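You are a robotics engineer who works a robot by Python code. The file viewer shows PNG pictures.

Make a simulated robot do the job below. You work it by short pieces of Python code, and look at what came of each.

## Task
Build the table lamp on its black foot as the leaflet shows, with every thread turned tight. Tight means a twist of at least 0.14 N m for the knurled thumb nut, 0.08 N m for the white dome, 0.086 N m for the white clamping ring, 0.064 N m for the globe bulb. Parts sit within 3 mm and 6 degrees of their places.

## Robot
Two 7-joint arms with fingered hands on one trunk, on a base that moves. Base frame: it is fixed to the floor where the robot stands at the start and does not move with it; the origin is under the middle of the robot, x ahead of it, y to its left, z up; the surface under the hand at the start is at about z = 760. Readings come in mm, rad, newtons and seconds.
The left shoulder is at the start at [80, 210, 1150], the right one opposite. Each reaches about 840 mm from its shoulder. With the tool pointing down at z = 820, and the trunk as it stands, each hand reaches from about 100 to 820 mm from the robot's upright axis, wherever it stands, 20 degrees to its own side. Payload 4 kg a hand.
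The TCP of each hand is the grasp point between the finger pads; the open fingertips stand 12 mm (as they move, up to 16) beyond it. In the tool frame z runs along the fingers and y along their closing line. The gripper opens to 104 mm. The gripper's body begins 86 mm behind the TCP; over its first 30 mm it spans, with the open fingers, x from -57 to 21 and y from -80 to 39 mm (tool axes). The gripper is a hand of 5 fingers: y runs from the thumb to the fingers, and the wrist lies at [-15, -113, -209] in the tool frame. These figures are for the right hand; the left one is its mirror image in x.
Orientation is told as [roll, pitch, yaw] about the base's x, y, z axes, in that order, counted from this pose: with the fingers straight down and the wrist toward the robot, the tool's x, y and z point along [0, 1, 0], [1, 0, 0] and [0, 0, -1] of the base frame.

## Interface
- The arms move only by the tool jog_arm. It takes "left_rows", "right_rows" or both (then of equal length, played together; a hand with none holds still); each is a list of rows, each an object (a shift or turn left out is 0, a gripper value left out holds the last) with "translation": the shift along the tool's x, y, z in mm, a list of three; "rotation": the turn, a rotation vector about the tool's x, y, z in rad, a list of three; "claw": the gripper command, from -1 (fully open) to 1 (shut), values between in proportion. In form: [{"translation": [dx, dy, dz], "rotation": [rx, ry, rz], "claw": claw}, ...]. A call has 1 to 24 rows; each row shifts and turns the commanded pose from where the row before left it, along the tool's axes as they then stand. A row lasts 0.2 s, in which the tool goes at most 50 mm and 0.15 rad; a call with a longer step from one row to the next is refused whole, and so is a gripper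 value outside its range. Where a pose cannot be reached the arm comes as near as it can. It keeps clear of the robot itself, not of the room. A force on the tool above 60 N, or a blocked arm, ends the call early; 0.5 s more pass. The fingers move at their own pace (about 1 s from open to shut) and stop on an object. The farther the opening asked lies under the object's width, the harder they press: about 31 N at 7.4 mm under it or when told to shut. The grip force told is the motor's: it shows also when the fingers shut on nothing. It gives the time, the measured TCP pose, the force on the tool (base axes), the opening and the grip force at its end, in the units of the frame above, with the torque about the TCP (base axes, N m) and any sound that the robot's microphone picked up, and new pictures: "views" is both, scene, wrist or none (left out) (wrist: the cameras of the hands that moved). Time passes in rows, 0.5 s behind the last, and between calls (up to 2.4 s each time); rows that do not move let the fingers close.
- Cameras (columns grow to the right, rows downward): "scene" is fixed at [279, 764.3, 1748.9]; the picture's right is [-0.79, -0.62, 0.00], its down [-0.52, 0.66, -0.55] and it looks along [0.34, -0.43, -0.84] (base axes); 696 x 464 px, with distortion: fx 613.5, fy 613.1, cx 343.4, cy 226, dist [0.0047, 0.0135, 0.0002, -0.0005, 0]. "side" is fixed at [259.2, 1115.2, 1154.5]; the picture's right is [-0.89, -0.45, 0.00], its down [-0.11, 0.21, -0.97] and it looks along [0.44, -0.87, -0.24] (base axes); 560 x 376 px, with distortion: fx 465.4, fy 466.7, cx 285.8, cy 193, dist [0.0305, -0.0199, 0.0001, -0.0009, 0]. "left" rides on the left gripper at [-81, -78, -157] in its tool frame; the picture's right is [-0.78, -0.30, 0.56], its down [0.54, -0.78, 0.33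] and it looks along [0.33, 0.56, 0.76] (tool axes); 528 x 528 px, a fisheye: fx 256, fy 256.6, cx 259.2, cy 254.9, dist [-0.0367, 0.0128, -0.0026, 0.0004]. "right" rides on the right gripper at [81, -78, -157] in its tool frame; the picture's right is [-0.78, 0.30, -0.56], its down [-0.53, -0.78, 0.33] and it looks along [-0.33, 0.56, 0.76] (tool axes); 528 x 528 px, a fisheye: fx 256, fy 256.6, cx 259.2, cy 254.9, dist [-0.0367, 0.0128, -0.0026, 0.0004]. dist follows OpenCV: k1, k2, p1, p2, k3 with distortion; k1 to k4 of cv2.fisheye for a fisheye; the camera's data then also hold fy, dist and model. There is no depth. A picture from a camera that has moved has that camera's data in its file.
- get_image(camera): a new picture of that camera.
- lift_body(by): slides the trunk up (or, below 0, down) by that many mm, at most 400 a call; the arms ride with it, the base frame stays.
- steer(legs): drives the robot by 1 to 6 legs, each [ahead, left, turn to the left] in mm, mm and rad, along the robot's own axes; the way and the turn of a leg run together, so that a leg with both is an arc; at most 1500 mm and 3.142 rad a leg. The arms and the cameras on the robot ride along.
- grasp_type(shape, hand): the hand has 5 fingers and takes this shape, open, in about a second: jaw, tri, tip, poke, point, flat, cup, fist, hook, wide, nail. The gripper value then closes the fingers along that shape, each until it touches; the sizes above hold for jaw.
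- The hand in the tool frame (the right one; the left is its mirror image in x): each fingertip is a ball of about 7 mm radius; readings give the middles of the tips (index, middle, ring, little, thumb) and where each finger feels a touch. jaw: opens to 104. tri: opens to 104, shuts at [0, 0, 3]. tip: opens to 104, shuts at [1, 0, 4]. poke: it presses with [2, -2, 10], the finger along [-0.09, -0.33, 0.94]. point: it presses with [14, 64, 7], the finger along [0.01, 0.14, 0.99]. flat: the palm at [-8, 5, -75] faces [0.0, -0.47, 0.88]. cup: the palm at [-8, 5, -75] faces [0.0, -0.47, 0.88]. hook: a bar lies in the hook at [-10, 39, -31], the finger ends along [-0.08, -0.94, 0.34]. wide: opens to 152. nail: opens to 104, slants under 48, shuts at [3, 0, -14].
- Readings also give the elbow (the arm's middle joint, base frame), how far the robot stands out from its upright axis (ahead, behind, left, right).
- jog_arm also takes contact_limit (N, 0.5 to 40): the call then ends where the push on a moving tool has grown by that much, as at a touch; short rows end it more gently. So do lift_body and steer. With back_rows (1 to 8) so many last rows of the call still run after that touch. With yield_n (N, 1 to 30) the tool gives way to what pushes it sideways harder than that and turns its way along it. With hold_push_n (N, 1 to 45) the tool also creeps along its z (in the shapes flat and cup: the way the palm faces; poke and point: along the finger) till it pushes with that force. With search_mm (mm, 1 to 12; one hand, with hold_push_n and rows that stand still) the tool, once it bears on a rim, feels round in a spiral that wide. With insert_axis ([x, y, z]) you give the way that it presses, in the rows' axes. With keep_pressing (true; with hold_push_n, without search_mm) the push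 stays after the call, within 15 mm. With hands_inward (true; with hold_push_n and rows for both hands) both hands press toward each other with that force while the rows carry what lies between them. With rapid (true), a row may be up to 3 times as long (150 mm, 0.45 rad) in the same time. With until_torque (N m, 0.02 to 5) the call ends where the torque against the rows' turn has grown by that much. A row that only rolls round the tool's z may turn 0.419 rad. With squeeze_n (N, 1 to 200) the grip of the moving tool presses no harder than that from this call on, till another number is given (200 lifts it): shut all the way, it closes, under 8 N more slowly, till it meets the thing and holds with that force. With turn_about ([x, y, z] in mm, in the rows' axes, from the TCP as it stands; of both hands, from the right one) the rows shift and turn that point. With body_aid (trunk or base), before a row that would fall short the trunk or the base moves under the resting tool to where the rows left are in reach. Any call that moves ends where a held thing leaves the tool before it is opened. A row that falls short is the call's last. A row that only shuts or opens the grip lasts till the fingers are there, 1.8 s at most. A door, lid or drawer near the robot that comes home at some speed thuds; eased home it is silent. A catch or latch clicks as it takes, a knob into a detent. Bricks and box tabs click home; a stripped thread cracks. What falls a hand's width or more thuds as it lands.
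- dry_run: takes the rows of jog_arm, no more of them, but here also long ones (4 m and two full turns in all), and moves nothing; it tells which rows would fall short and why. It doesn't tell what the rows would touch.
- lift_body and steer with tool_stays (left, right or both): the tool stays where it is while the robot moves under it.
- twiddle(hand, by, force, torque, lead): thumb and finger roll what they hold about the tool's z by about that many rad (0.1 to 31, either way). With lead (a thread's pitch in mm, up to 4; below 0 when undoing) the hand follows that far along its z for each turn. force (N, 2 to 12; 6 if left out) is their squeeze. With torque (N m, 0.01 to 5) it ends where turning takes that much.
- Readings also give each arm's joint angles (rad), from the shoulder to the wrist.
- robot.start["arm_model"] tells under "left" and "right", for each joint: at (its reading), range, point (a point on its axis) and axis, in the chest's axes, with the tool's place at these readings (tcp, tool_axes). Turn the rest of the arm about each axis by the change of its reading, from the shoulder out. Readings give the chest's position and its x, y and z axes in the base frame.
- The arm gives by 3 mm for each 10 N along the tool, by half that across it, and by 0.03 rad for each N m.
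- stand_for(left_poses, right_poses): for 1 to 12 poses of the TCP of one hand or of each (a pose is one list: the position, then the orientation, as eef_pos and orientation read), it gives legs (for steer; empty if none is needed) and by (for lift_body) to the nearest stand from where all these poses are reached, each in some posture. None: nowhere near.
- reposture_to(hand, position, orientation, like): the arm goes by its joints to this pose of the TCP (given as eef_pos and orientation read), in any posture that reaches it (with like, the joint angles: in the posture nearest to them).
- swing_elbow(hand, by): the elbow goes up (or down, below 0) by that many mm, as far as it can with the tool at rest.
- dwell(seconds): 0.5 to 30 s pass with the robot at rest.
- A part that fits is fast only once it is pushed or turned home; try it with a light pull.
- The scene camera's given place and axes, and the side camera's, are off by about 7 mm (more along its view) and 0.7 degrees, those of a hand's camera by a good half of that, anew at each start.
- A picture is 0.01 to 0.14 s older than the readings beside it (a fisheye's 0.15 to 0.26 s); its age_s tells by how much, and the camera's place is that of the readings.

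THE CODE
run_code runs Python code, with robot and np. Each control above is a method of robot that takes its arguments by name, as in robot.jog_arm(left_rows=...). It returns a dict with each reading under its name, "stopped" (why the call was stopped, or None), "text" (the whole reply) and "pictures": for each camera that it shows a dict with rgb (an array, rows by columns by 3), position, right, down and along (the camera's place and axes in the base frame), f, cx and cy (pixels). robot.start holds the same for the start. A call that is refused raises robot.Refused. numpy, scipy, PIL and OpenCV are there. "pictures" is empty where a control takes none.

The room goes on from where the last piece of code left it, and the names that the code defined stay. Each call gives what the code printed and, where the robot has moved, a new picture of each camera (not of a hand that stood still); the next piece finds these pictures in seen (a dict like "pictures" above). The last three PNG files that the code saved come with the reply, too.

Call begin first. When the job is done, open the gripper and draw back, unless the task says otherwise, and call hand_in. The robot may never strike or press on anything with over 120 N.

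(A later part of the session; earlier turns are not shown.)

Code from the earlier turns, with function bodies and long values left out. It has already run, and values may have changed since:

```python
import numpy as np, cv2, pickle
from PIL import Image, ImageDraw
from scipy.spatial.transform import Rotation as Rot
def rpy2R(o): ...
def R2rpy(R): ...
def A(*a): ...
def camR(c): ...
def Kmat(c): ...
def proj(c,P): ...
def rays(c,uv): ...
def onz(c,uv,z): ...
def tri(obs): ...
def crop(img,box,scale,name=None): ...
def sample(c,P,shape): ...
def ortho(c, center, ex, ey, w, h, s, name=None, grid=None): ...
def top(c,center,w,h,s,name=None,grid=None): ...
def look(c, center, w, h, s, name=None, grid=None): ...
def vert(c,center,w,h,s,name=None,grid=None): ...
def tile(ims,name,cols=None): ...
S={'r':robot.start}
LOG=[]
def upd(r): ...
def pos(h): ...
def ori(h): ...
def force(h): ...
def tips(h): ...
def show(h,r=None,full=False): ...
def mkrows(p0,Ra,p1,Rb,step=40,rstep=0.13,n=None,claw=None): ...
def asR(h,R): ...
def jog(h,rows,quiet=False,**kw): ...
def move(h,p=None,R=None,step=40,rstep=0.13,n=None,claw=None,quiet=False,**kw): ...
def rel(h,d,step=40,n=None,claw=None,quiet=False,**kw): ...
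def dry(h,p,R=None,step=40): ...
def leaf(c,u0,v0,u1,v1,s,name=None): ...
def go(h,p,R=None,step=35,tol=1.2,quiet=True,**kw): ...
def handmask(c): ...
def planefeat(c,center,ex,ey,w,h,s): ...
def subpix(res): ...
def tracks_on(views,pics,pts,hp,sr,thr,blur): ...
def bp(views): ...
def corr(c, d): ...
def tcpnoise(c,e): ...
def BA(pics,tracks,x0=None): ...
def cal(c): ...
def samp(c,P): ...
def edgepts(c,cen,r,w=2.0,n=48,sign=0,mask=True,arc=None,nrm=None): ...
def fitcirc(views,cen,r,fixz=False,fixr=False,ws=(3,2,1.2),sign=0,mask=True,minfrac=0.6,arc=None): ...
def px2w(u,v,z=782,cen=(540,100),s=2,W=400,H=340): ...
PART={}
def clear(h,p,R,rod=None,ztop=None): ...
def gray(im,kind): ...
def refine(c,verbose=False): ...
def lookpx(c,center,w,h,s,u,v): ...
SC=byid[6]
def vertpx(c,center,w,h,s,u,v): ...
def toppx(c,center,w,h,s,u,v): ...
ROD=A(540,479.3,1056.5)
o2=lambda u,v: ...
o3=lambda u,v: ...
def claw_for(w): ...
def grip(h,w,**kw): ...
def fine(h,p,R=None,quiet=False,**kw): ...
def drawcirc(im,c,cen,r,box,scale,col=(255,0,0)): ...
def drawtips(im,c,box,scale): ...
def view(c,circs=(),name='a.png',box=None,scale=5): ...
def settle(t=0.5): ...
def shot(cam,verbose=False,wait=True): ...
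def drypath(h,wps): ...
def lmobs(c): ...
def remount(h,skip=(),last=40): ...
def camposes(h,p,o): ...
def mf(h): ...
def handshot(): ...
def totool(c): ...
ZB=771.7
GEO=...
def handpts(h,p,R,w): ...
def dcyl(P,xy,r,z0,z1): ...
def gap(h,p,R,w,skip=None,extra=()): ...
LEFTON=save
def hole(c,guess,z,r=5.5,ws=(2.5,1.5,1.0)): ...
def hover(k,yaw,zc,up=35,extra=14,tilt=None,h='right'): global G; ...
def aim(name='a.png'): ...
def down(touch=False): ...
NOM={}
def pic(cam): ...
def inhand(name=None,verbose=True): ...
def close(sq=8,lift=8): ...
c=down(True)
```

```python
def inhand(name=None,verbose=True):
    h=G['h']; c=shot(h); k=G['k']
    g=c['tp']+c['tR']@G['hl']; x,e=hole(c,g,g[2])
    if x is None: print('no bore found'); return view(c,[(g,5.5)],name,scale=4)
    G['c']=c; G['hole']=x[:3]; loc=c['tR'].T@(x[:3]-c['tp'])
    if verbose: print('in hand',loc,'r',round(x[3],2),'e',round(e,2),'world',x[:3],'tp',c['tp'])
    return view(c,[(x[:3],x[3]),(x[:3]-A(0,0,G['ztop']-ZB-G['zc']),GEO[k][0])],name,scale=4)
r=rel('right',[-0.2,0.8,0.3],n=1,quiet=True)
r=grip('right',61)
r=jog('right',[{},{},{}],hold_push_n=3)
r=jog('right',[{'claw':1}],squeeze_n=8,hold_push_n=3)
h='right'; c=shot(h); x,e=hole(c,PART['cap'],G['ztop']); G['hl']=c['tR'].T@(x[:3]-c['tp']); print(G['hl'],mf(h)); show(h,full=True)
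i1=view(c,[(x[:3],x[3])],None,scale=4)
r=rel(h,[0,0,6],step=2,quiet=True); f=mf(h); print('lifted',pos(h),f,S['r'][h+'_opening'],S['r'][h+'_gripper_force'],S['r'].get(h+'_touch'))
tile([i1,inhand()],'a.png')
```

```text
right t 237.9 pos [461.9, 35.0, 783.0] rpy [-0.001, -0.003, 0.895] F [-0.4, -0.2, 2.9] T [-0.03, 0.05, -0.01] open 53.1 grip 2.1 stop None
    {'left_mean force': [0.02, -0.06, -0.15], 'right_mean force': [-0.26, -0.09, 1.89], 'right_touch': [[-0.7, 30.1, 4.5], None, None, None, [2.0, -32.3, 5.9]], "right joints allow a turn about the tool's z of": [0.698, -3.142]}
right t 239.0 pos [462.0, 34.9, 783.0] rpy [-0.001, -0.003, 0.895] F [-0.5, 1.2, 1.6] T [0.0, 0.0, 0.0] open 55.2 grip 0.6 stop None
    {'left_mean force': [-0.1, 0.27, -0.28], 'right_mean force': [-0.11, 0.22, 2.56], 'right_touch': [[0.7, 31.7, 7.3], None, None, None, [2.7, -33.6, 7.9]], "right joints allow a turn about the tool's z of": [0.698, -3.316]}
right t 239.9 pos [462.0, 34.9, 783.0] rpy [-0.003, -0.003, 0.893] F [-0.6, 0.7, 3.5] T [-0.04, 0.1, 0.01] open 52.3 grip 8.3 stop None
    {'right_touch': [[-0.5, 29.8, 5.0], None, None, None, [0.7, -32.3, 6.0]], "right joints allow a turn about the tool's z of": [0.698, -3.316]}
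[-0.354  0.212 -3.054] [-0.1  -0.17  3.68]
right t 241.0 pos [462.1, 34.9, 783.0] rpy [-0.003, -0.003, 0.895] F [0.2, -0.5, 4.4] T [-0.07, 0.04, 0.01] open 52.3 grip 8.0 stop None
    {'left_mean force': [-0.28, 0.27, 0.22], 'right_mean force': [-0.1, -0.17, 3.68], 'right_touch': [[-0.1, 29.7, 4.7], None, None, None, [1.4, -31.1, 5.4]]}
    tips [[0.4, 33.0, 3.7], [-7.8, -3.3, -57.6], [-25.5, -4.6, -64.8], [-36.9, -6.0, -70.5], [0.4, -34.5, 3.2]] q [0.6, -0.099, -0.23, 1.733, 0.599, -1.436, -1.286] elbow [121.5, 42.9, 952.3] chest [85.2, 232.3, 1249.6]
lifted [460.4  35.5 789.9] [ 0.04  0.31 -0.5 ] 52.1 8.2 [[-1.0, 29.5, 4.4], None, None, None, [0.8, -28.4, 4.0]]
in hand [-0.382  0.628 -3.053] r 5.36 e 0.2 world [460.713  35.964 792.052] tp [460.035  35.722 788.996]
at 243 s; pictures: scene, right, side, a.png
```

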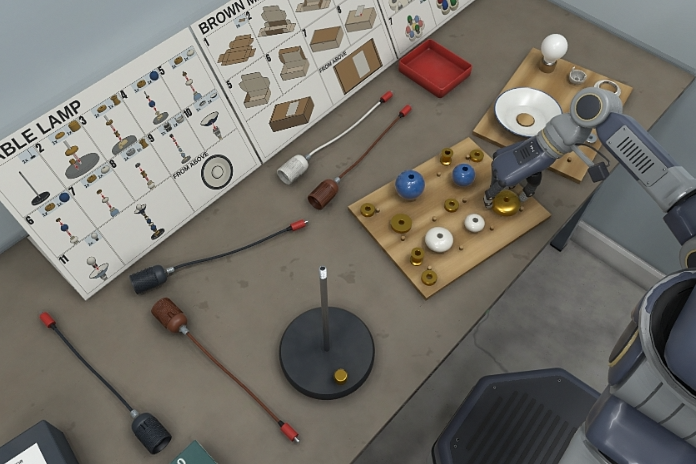

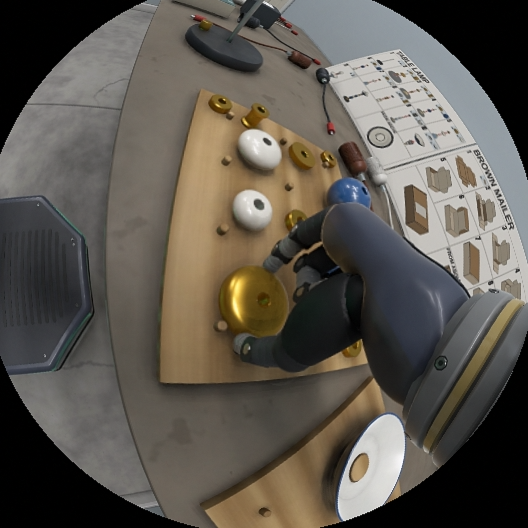

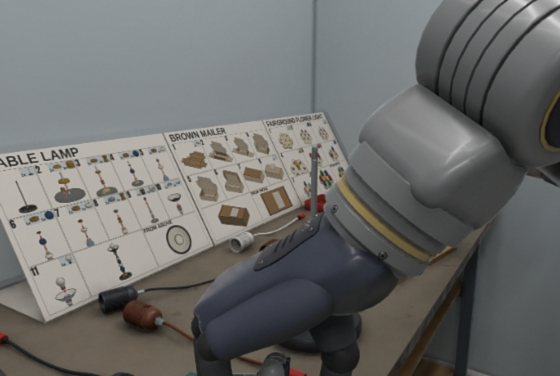

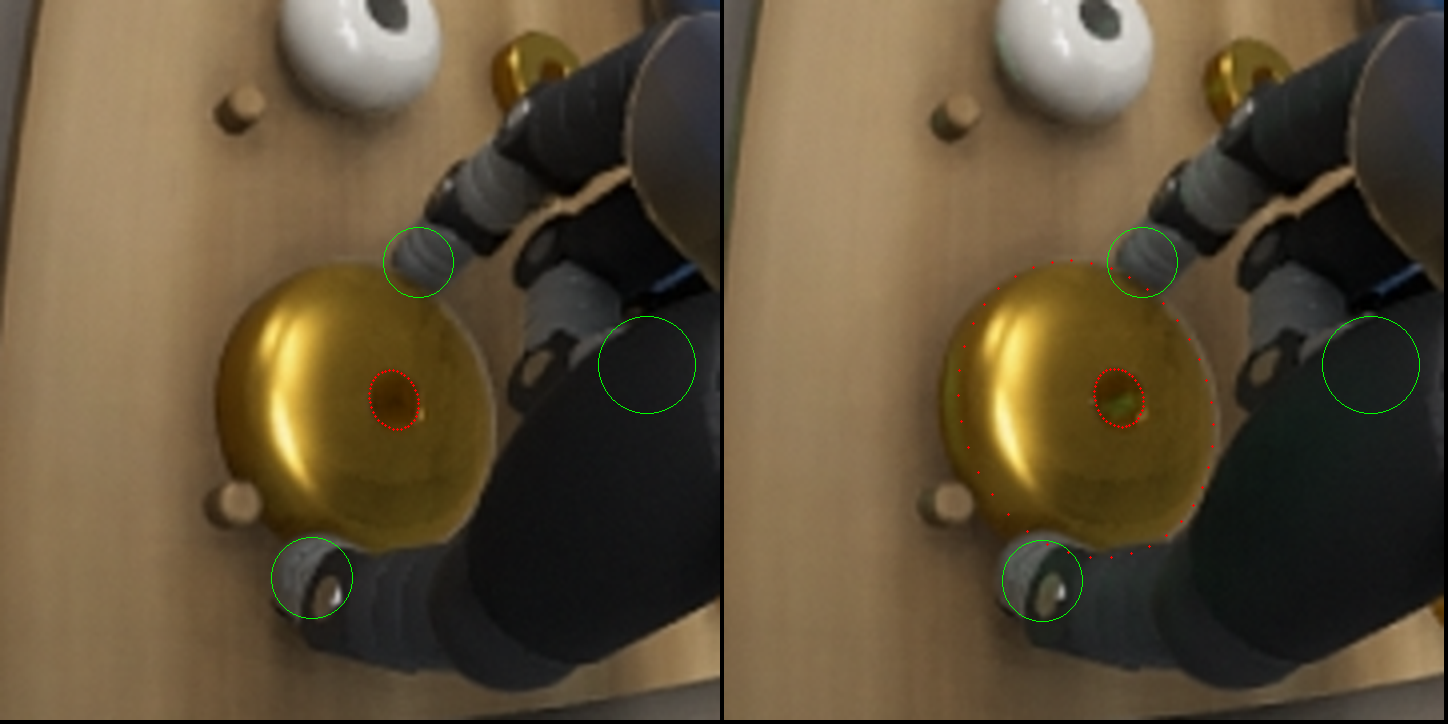

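```python
r=rel('right',[0,0,16],step=4,quiet=True)
Q=A(428.5,66)
drypath('right',[([Q[0],Q[1],806],[0,0,-0.28]),([Q[0],Q[1],784],None),([Q[0],Q[1],784],[0.6,0,-0.28])])
print(gap('right',[*Q,783],[0,0,-0.28],72,'cap'),gap('right',[*Q,782],[0.6,-0.05,-0.28],72,'cap'))
r=move('right',[Q[0],Q[1],806],[0,0,-0.28],step=5,rstep=0.08); show('right',full=True)
im=inhand('a.png')
```

```text
every row is in reach
(np.float64(32.8), 'smW') (np.float64(11.5), 'peg9')
right t 247.7 pos [427.3, 64.1, 807.1] rpy [-0.001, -0.001, -0.281] F [-0.7, 0.4, -0.7] T [-0.01, 0.02, 0.02] open 51.9 grip 8.2 stop None
    {'right_touch': [[-0.9, 28.2, 3.7], None, None, None, [0.6, -29.6, 4.2]], "right joints allow a turn about the tool's z of": [0.0, -2.094]}
right t 247.7 pos [427.3, 64.1, 807.1] rpy [-0.001, -0.001, -0.281] F [-0.7, 0.4, -0.7] T [-0.01, 0.02, 0.02] open 51.9 grip 8.2 stop None
    {'right_touch': [[-0.9, 28.2, 3.7], None, None, None, [0.6, -29.6, 4.2]], "right joints allow a turn about the tool's z of": [0.0, -2.094]}
    tips [[0.4, 33.0, 3.7], [-7.1, -3.7, -59.0], [-24.8, -4.6, -66.2], [-36.6, -5.1, -71.1], [0.0, -34.7, 2.8]] q [0.487, -0.531, -0.529, 2.028, -0.457, -0.941, 0.337] elbow [13.2, 89.4, 1000.2] chest [85.2, 232.7, 1249.3]
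in hand [ 0.757  0.525 -3.055] r 5.11 e 0.24 world [427.164  65.775 809.725] tp [426.449  65.194 806.67 ]
at 248 s; pictures: scene, right, side, a.png
```

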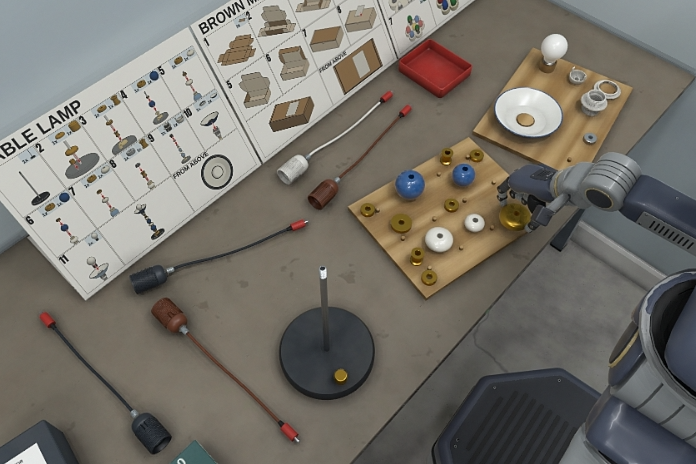

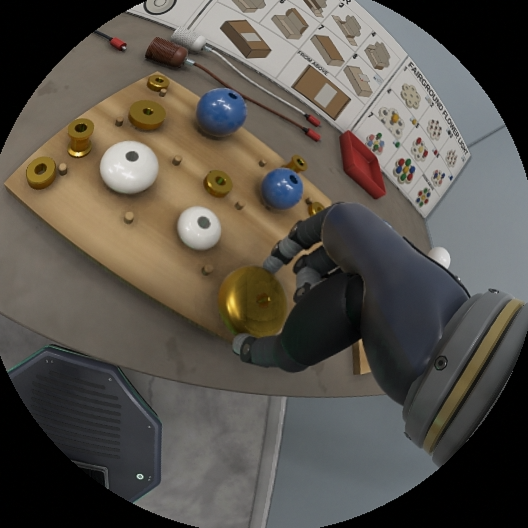

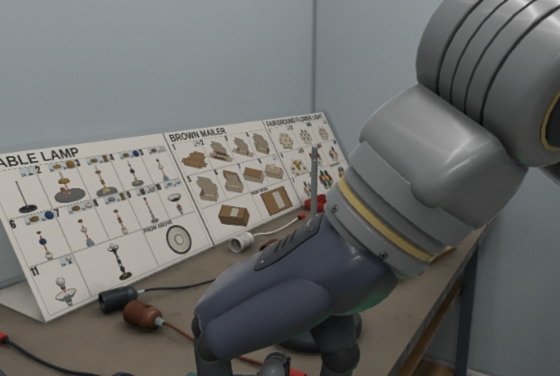

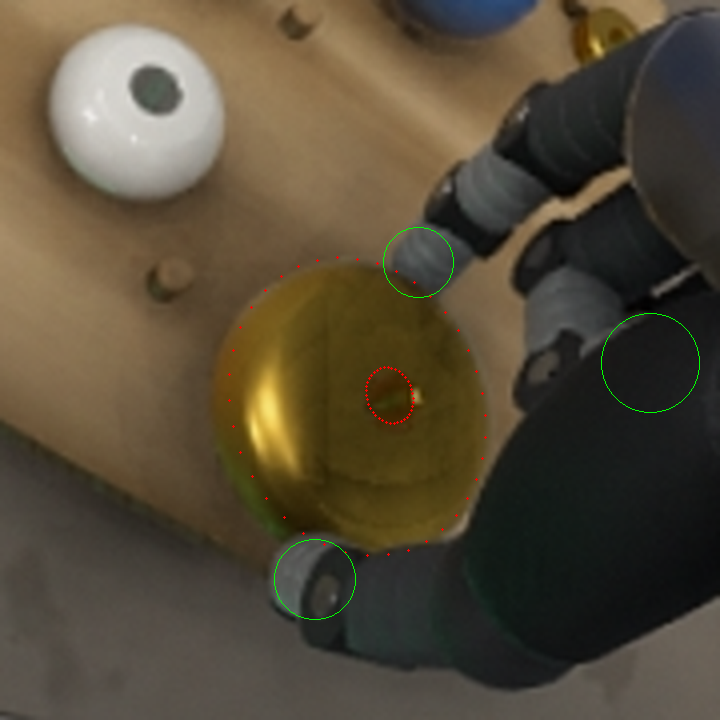

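```python
r=rel('right',[1,0.3,-16],step=4,quiet=True)
r=rel('right',[0,0,-12],step=0.7,contact_limit=1.8); print(mf('right'))
r=grip('right',74,quiet=True)
c=shot('right',True); x,e=hole(c,[428,66],787.2); print(x,e); PART['cap'][:2]=x[:2]
r=rel('right',[0,0,14],step=5,quiet=True)
G['R']=rpy2R([0.6,-0.05,-0.28]); G['zc']=7
r=move('right',pos('right')+A(-0.5,-1.7,0),G['R'],rstep=0.1); show('right',full=True)
c=aim()
```

```text
right t 252.1 pos [428.0, 63.7, 785.2] rpy [-0.001, 0.001, -0.279] F [0.2, -0.3, -0.1] T [-0.01, 0.0, 0.03] open 52.0 grip 7.9 stop stopped in row 11 (right hand): the force on the tool changed by as much as was asked; the commanded pose now lies on the row's line, as far along as the tool got
    {'right_touch': [[-0.9, 28.5, 4.1], None, None, None, [1.5, -29.7, 4.2]], "right joints allow a turn about the tool's z of": [0.0, -2.269], 'stopped in row 11 (right hand)': "the force on the tool changed by as much as was asked; the commanded pose now lies on the row's line, as far along as the tool got"}
[ 0.22  0.14 -0.32]
refine n 97 table 2 e [-0.019  0.515  0.186  1.804 -0.303 -1.819] sd [0.392 0.281 0.467]
[429.14   66.246 787.2     5.345] 0.30321235727603835
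right t 257.4 pos [427.8, 61.7, 799.8] rpy [0.602, -0.052, -0.285] F [-0.5, 0.7, -0.3] T [0.01, -0.02, 0.03] open 74.3 grip 0.1 stop None
    {"right joints allow a turn about the tool's z of": [0.349, -1.745]}
right t 257.4 pos [427.8, 61.7, 799.8] rpy [0.602, -0.052, -0.285] F [-0.5, 0.7, -0.3] T [0.01, -0.02, 0.03] open 74.3 grip 0.1 stop None
    {"right joints allow a turn about the tool's z of": [0.349, -1.745]}
    tips [[0.4, 44.0, 4.6], [-7.7, -4.1, -47.1], [-25.0, -6.7, -56.6], [-35.8, -9.0, -62.0], [-0.7, -45.7, 2.9]] q [0.155, -0.572, 0.133, 1.902, 0.848, -0.702, -0.248] elbow [-9.5, 47.1, 1009.0] chest [84.9, 232.1, 1249.3]
refine n 149 table 6 e [ 0.55   0.626 -0.41   0.691 -0.525  0.471] sd [0.117 0.228 0.307]
hole [428.157  64.405 787.2     5.656] 0.19 vs [429.14   66.246 787.096] to go [ -0.166   0.045 -18.835] rot err [-0.002 -0.     0.002]
at 258 s; pictures: scene, right, side, a.png
```

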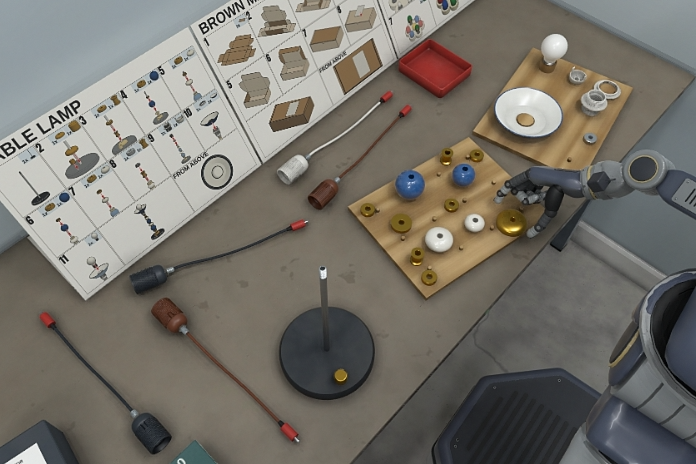

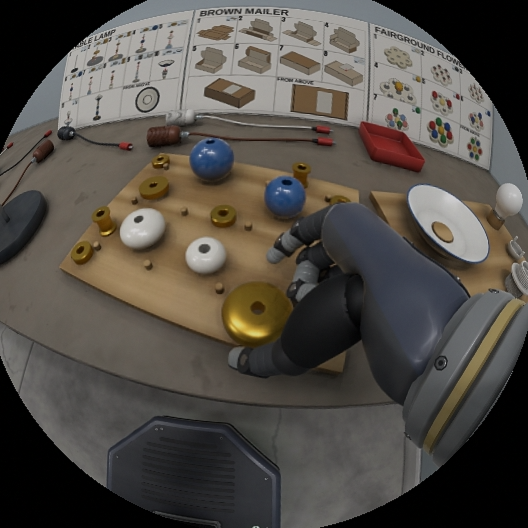

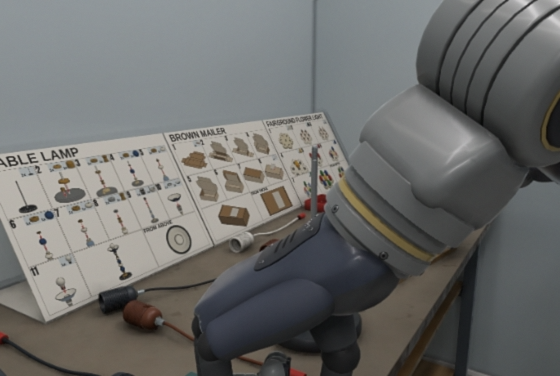

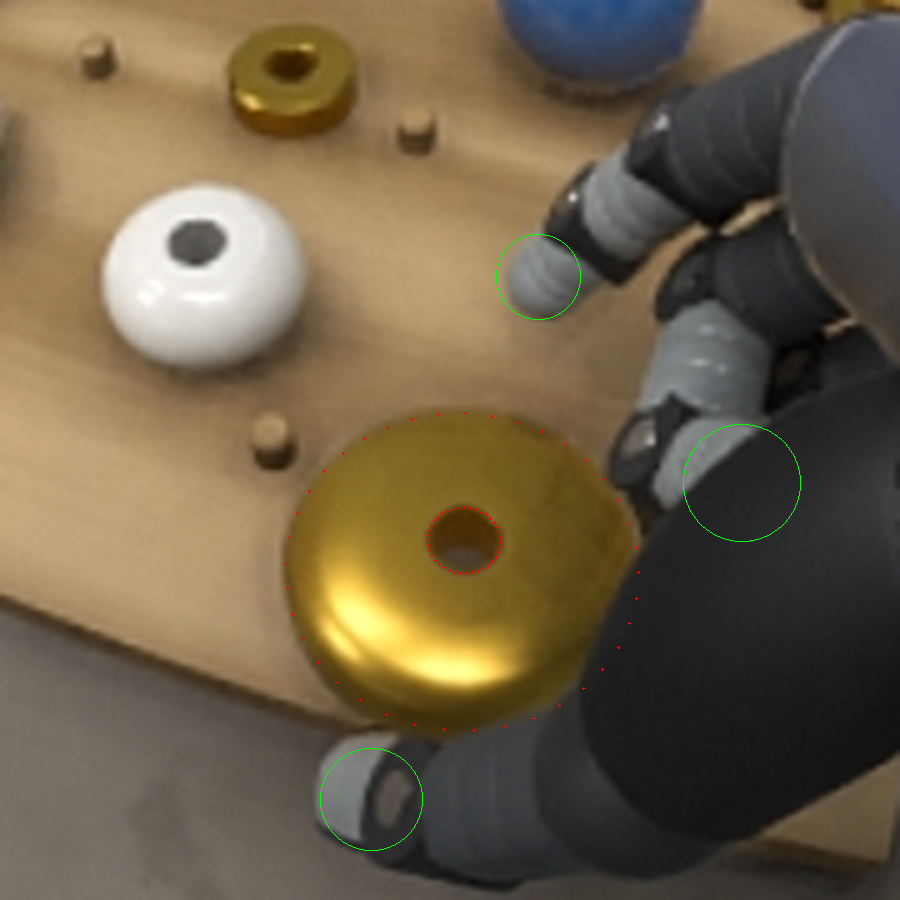

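```python
r=rel('right',[-0.2,0,-12],step=4,contact_limit=3,quiet=True)
r=grip('right',68,quiet=True)
r=rel('right',[0,0,-12],step=0.7,contact_limit=2.0); print(mf('right'))
c=aim(None)
close(9,6)
```

```text
right t 262.8 pos [427.7, 62.2, 780.4] rpy [0.6, -0.051, -0.282] F [0.4, 0.4, 0.6] T [-0.01, -0.05, 0.02] open 68.8 grip 0.0 stop stopped in row 12 (right hand): the force on the tool changed by as much as was asked; the commanded pose now lies on the row's line, as far along as the tool got
    {'right_touch': [[-4.8, 43.2, 11.2], None, None, None, None], "right joints allow a turn about the tool's z of": [0.349, -1.92], 'stopped in row 12 (right hand)': "the force on the tool changed by as much as was asked; the commanded pose now lies on the row's line, as far along as the tool got"}
[ 0.   -0.19  0.73]
refine n 134 table 6 e [-0.409 -0.396  0.123  1.198 -0.32  -1.438] sd [0.127 0.246 0.31 ]
hole [428.262  64.629 787.2     5.571] 0.11 vs [429.14   66.246 787.096] to go [ 0.875 -0.588 -0.681] rot err [-0.001  0.001  0.002]
right t 265.4 pos [428.0, 62.2, 780.6] rpy [0.6, -0.052, -0.282] F [-0.4, 0.5, 1.9] T [0.02, -0.05, 0.03] open 52.1 grip 9.1 stop None
    {'left_mean force': [0.03, -0.01, 0.04], 'right_mean force': [0.33, -0.23, 0.88], 'right_touch': [[-1.0, 29.5, 5.2], None, None, None, [0.9, -28.7, 3.0]], "right joints allow a turn about the tool's z of": [0.349, -1.92]}
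closed: hole local [ 3.886  0.853 -3.277] [427.832  64.526 787.2     5.583] [ 0.29 -0.04  1.26] 8.6
lifted [427.1  62.2 786.8] [ 0.05 -0.01 -0.49] 52.0 8.6 [[0.2, 27.1, 3.6], None, None, None, [1.1, -29.2, 3.9]]
in hand [ 3.917  0.489 -3.278] r 5.63 e 0.15 world [427.878  64.358 791.742] tp [427.258  63.105 786.805]
at 269 s; pictures: scene, right, side, a.png
```

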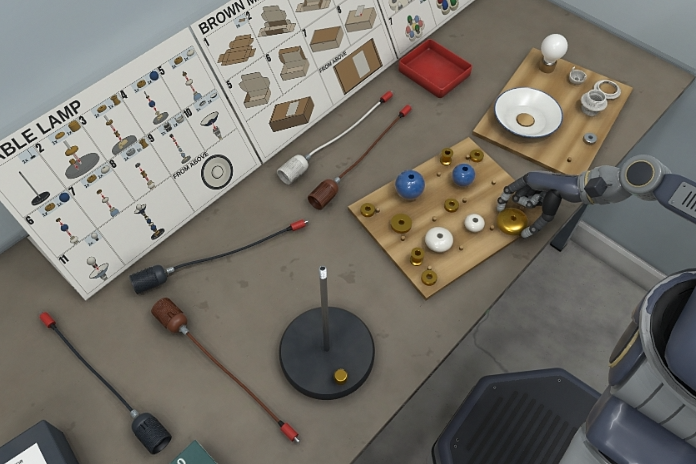

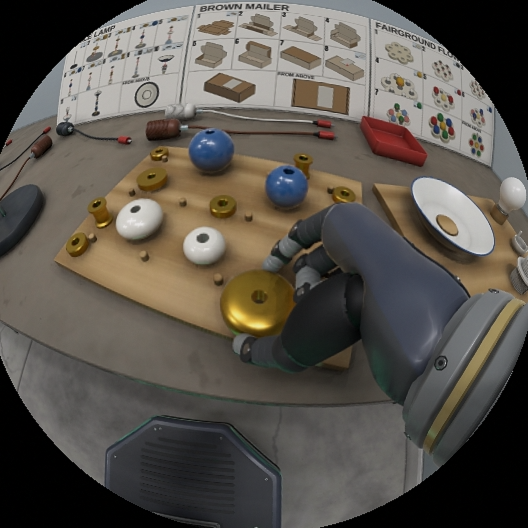

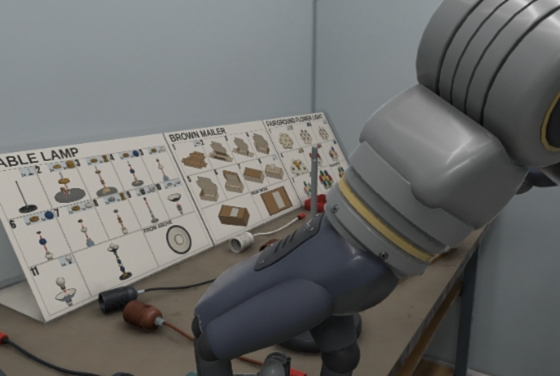

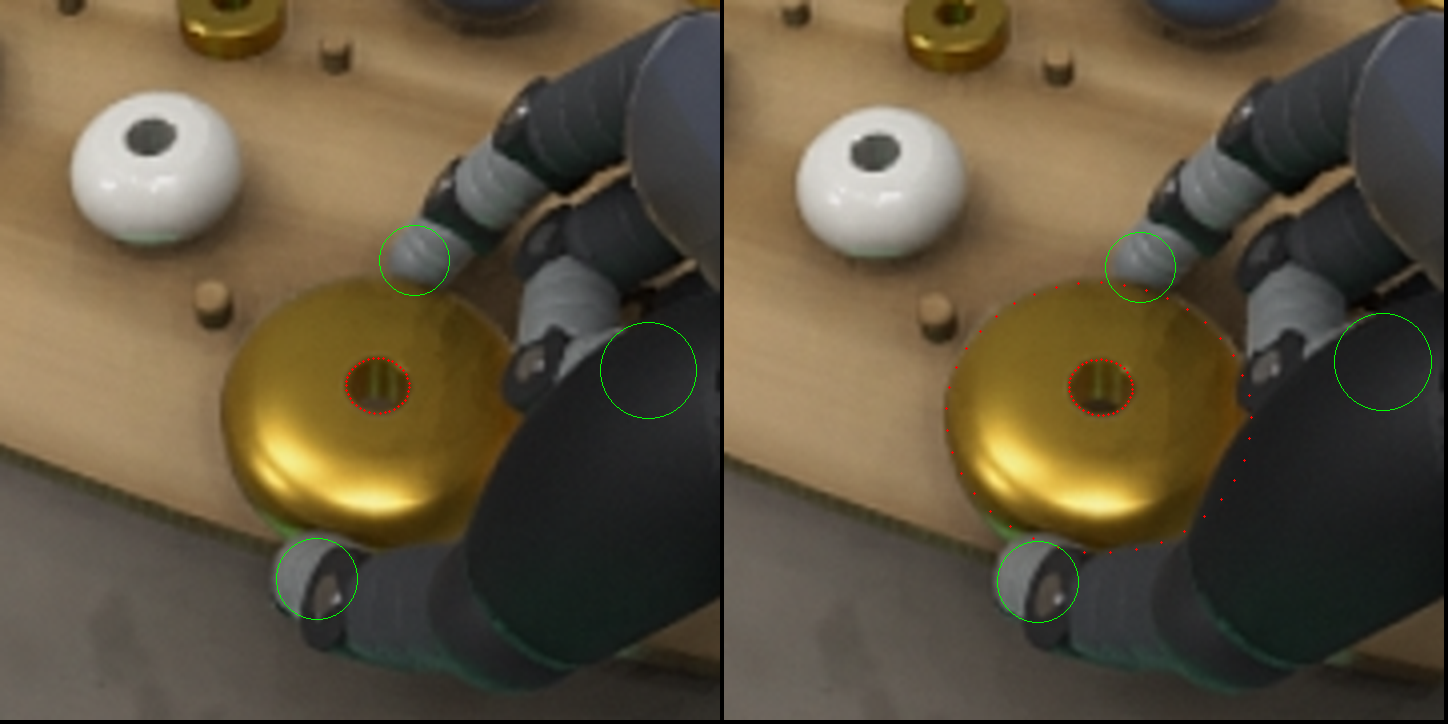

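```python
LEFTON.discard('cap')
r=rel('right',[0,0,70],step=10,quiet=True)
LP,LO=A(560,625,1015),[0,-0.7,-0.65]
print(camposes('left',LP,LO),clear('left',LP,LO))
drypath('left',[([450,800,1020],[0,-0.3,-0.2]),(LP,LO)])
r=go('left',[450,800,1020],[0,-0.3,-0.2],step=30,claw=0.85); show('left',full=True)
r=go('left',LP,LO,step=20); show('left',full=True)
lc=shot('left',True); vert(lc,[540,479.3,1056],80,80,10,'a.png',grid=5);
```

```text
(array([ 382.97 ,  657.831, 1084.831]), array([ 393.089,  770.729, 1102.055])) [119. 110. 166. 212.]
every row is in reach
left t 271.9 pos [450.5, 797.9, 1020.6] rpy [0.003, -0.306, -0.199] F [-0.5, 0.4, 0.3] T [0.0, 0.0, 0.04] open 7.8 grip 0.0 stop None
    {'right_touch': [[-0.4, 28.1, 4.4], None, None, None, [0.4, -29.3, 4.4]], "left joints allow a turn about the tool's z of": [2.269, -2.094]}
    tips [[-1.4, 11.1, 3.9], [7.8, -3.6, -47.2], [25.0, -8.1, -54.9], [36.3, -7.3, -62.3], [0.6, -12.2, 2.8]] q [1.496, 0.735, -0.333, 1.424, 1.175, -1.691, -0.988] elbow [169.7, 629.5, 1013.5] chest [85.2, 231.9, 1249.3]
left t 274.7 pos [557.9, 626.1, 1014.7] rpy [-0.008, -0.697, -0.647] F [0.2, -0.9, -0.1] T [-0.01, 0.03, -0.03] open 7.8 grip 0.0 stop None
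    {'right_touch': [[-0.2, 27.3, 3.9], None, None, None, [0.2, -29.1, 3.3]], "left joints allow a turn about the tool's z of": [2.094, -2.443]}
    tips [[-1.4, 11.1, 3.9], [7.8, -3.6, -47.2], [25.0, -8.1, -54.9], [36.3, -7.3, -62.3], [0.6, -12.2, 2.8]] q [1.208, 0.527, -0.351, 1.428, 1.517, -1.58, -1.21] elbow [206.9, 569.4, 981.4] chest [86.6, 230.6, 1250.2]
refine n 114 table 6 e [ 1.126  1.957 -0.427  2.055  1.971 -1.002] sd [0.363 0.191 0.431]
at 275 s; pictures: scene, right, left, side, a.png
```

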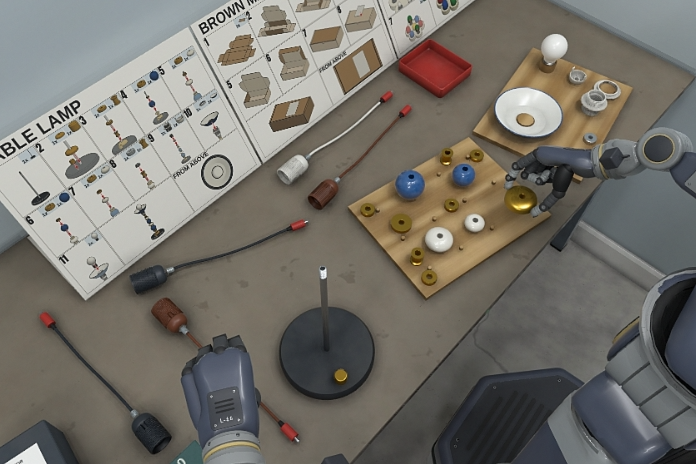

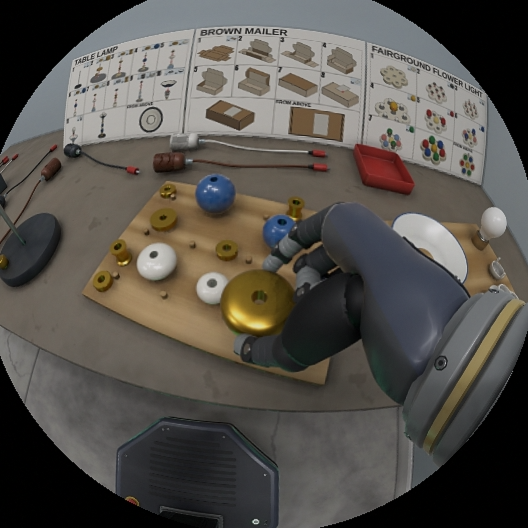

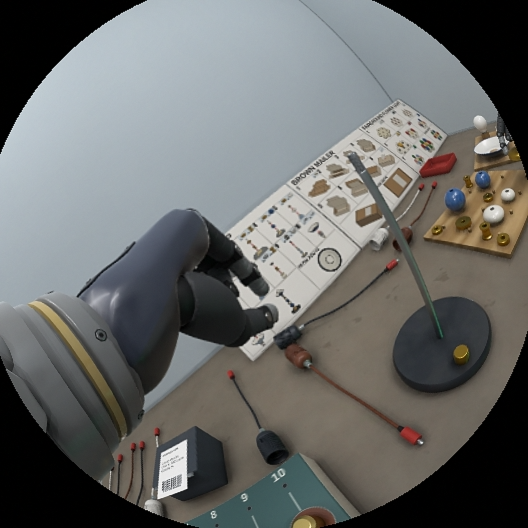

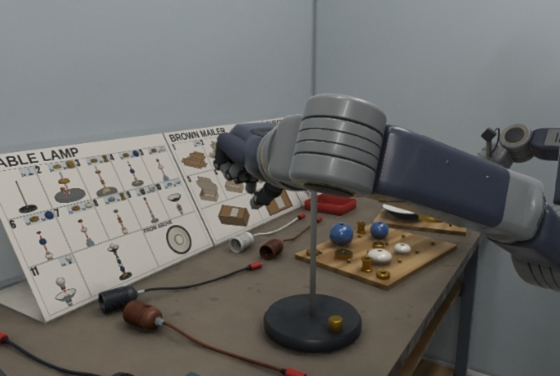

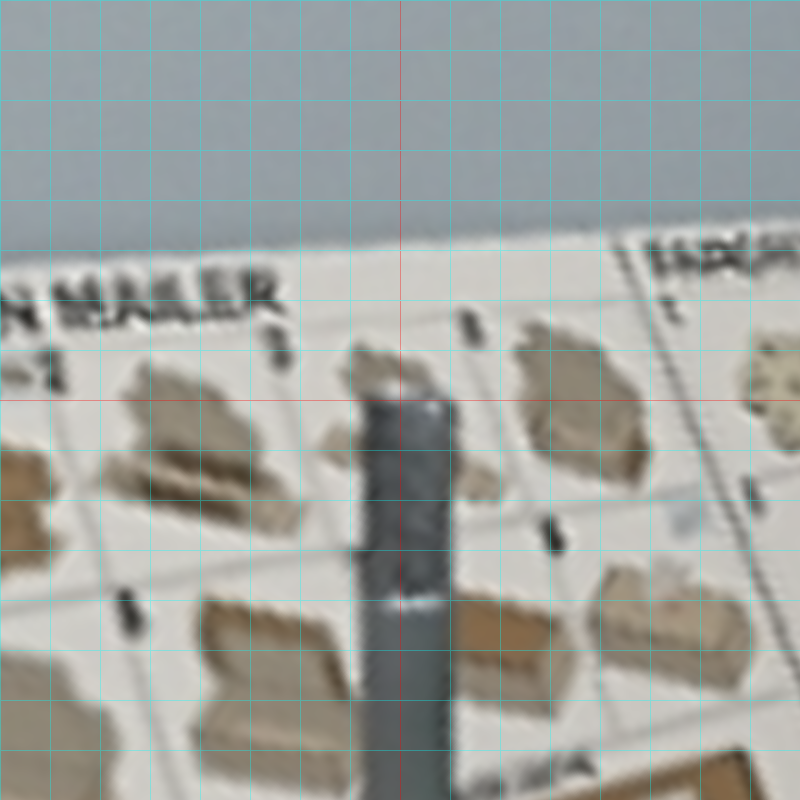

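```python
def withyaw(R,yaw):
    y=R2rpy(R)[2]; return Rot.from_euler('z',yaw-y).as_matrix()@R
YR=0.45
Rg=withyaw(G['R'],YR)
drypath('right',[([500,150,1000],withyaw(G['R'],0.1)),([540,330,1105],Rg),([540,478,1105],Rg)])
r=go('right',[500,150,1000],withyaw(G['R'],0.1),step=25); show('right',full=True)
r=go('right',[540,330,1105],Rg,step=25); show('right',full=True)
i1=inhand('a.png')
drypath('right',[([540,478,1095],Rg),([540,478,790],Rg)])
ortho(lc,[540,479.3,920],np.cross((ROD-lc['position'])*A(1,1,0)/np.linalg.norm((ROD-lc['position'])[:2]),[0,0,1.])/4,[0,0,-1],160,300,3,'b.png',grid=20);
```

```text
every row is in reach
right t 277.2 pos [497.8, 149.7, 999.5] rpy [0.603, -0.046, 0.103] F [0.4, 0.1, -0.8] T [0.02, -0.02, -0.01] open 51.6 grip 8.7 stop None
    {'right_touch': [[-1.0, 29.2, 4.1], None, None, None, [1.2, -28.4, 3.8]], "right joints allow a turn about the tool's z of": [0.698, -3.665]}
    tips [[0.3, 32.1, 4.3], [-9.1, -2.4, -58.6], [-26.1, -4.2, -66.3], [-37.3, -4.9, -70.2], [0.5, -33.6, 3.4]] q [0.044, 0.087, 0.024, 2.182, 0.583, -1.555, 0.241] elbow [170.8, 20.4, 950.7] chest [87.1, 230.8, 1249.4]
right t 279.5 pos [540.1, 330.5, 1104.3] rpy [0.597, -0.053, 0.45] F [-0.3, 0.4, -0.1] T [0.02, -0.04, 0.04] open 52.0 grip 8.6 stop None
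    {'right_touch': [[-0.8, 29.0, 4.8], None, None, None, [0.7, -28.9, 4.6]], "right joints allow a turn about the tool's z of": [0.698, -3.142]}
    tips [[0.3, 32.1, 4.3], [-9.1, -2.4, -58.6], [-26.1, -4.2, -66.3], [-37.3, -4.9, -70.2], [0.0, -34.5, 3.5]] q [-0.272, 0.728, -0.169, 1.777, 0.581, -1.656, 0.501] elbow [344.9, 68.6, 1013.5] chest [87.4, 231.2, 1249.4]
in hand [ 3.878  0.132 -3.329] r 5.58 e 0.1 world [ 539.774  330.451 1108.905] tp [ 540.469  329.307 1103.971]
every row is in reach
at 280 s; pictures: scene, right, side, a.png, b.png
```

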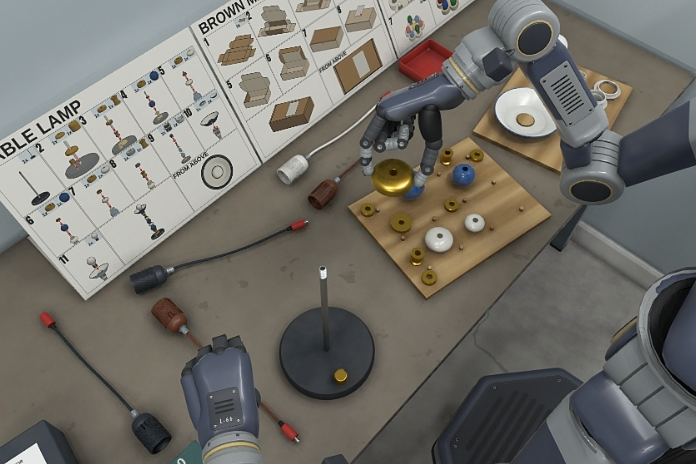

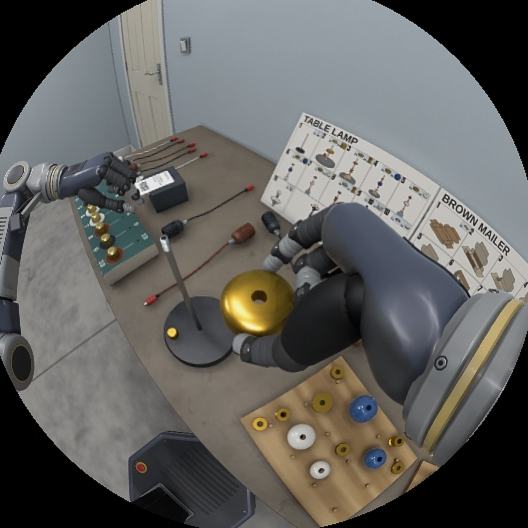

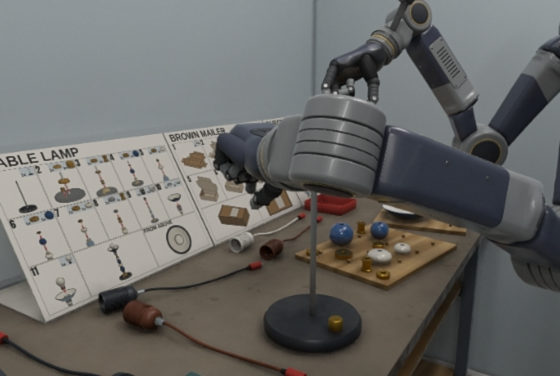

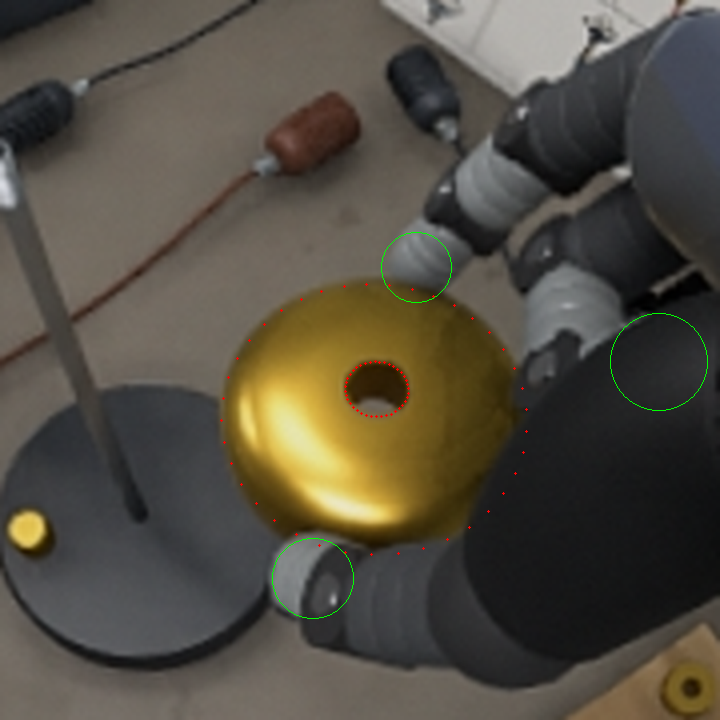

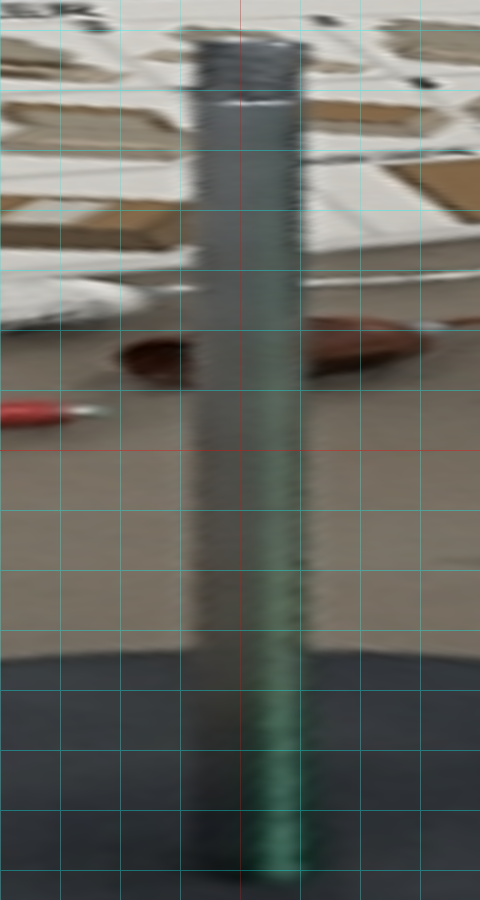

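```python
ROD=A(539.6,479.0,1056.5)
def over(gapz=7):
    h='right'; hh=G['ztop']-ZB
    R=withyaw(G['R'],YR); tgt=A(ROD[0],ROD[1],ROD[2]+gapz+hh)-R@G['hl']
    r=go(h,tgt+A(0,0,22),R,step=20); r=fine(h,tgt,R,step=6,quiet=True); show(h); print(r['right_elbow'])
    return check()
def check(zc=None):
    i1=inhand(); c=G['c']; d=ROD-G['hole']; print('rod - bore',d)
    l=shot('left'); zc=zc or G['hole'][2]-(G['ztop']-ZB)
    im=Image.fromarray(vert(l,[ROD[0],ROD[1],round(zc/5)*5],72,72,10,grid=5)); G['l']=l
    tile([i1,im],'a.png'); print('grid centre z',round(zc/5)*5); return d
d=over()
```

```text
right t 281.4 pos [542.5, 398.8, 1101.6] rpy [0.598, -0.055, 0.449] F [-0.4, 0.3, 1.0] T [-0.02, -0.01, 0.03] open 21.3 grip 0.2 stop stopped in row 6 (right hand): the held thing left the tool; the commanded pose is now the measured one
    {"right joints allow a turn about the tool's z of": [2.269, -2.443], 'heard': 'thud', 'stopped in row 6 (right hand)': 'the held thing left the tool; the commanded pose is now the measured one'}
right t 285.6 pos [541.6, 476.3, 1074.8] rpy [0.606, -0.048, 0.453] F [0.2, 0.2, 1.1] T [-0.01, -0.02, 0.0] open 0.0 grip 9.4 stop None
    {"right joints allow a turn about the tool's z of": [1.92, -1.92]}
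[347.4, 125.6, 1037.1]
in hand [ 6.081 -0.182 -1.82 ] r 4.72 e 0.23 world [ 538.287  480.128 1080.016] tp [ 540.39   476.738 1075.076]
rod - bore [  1.313  -1.128 -23.516]
grid centre z 1065
at 287 s; pictures: scene, right, side, a.png
```

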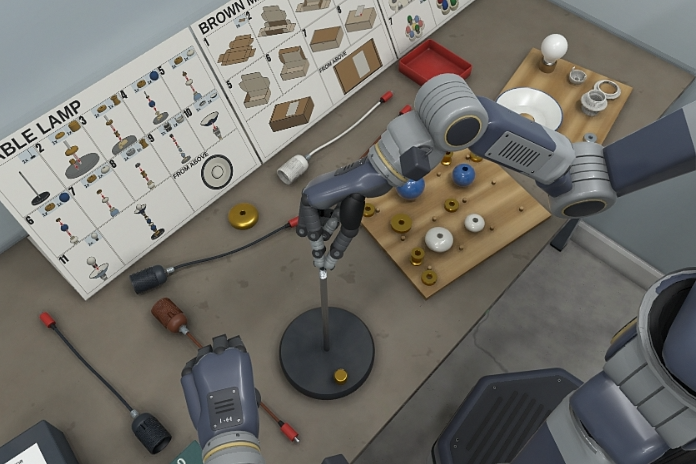

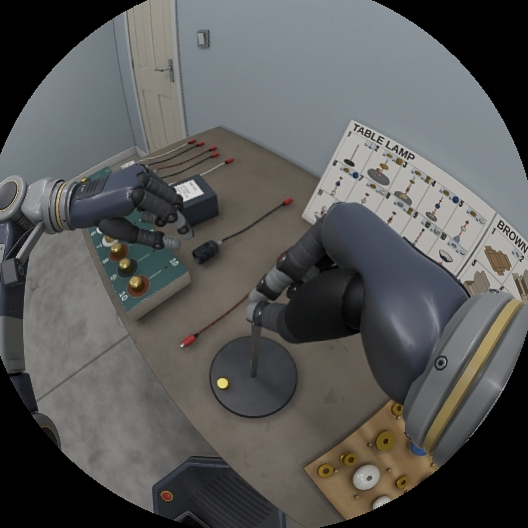

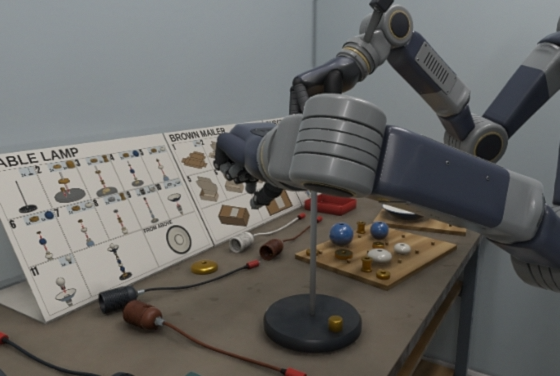

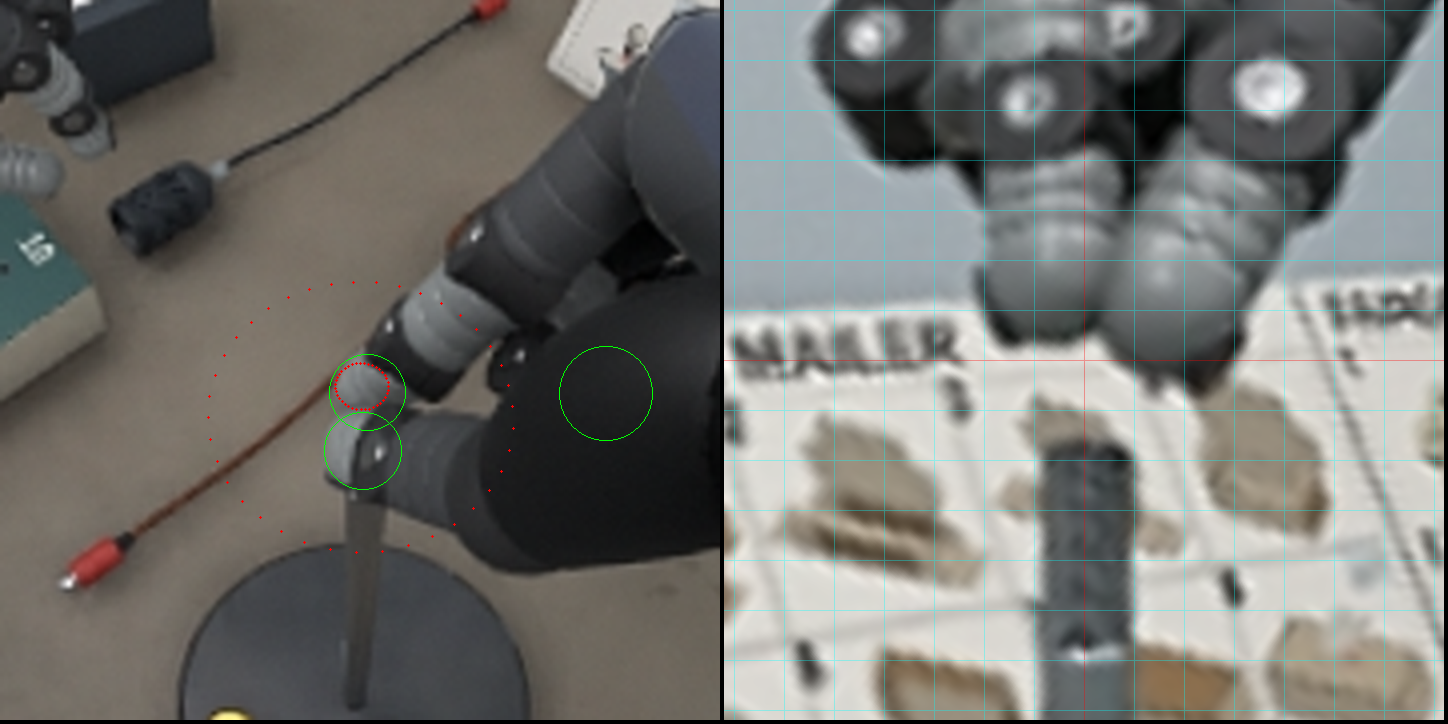

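```python
class Halt(Exception): pass
def jog(h,rows,quiet=False,**kw):
    r=upd(robot.jog_arm(**{h+'_rows':rows},**kw))
    short=[k for k in r if 'out of reach' in k]
    if not quiet or r['stopped'] or short or 'heard' in r: show(h,r)
    if short or (r['stopped'] and not any(k in kw for k in('contact_limit','until_torque','search_mm'))) or 'left the tool' in str(r['stopped']): raise Halt(str(r['stopped']))
    return r
r=rel('right',[0,0,35],step=10,quiet=True)
r=go('right',[470,150,1080],[0.3,0,0.2],step=30,claw=claw_for(74))
s=shot('scene'); 
tile([top(SC,[660,330,765],560,480,1.4),top(s,[660,330,765],560,480,1.4)],'a.png')
print(onz(s,(243,212),774))
```

```text
[841.324 364.506 774.   ]
at 294 s; pictures: scene, right, side, a.png
```

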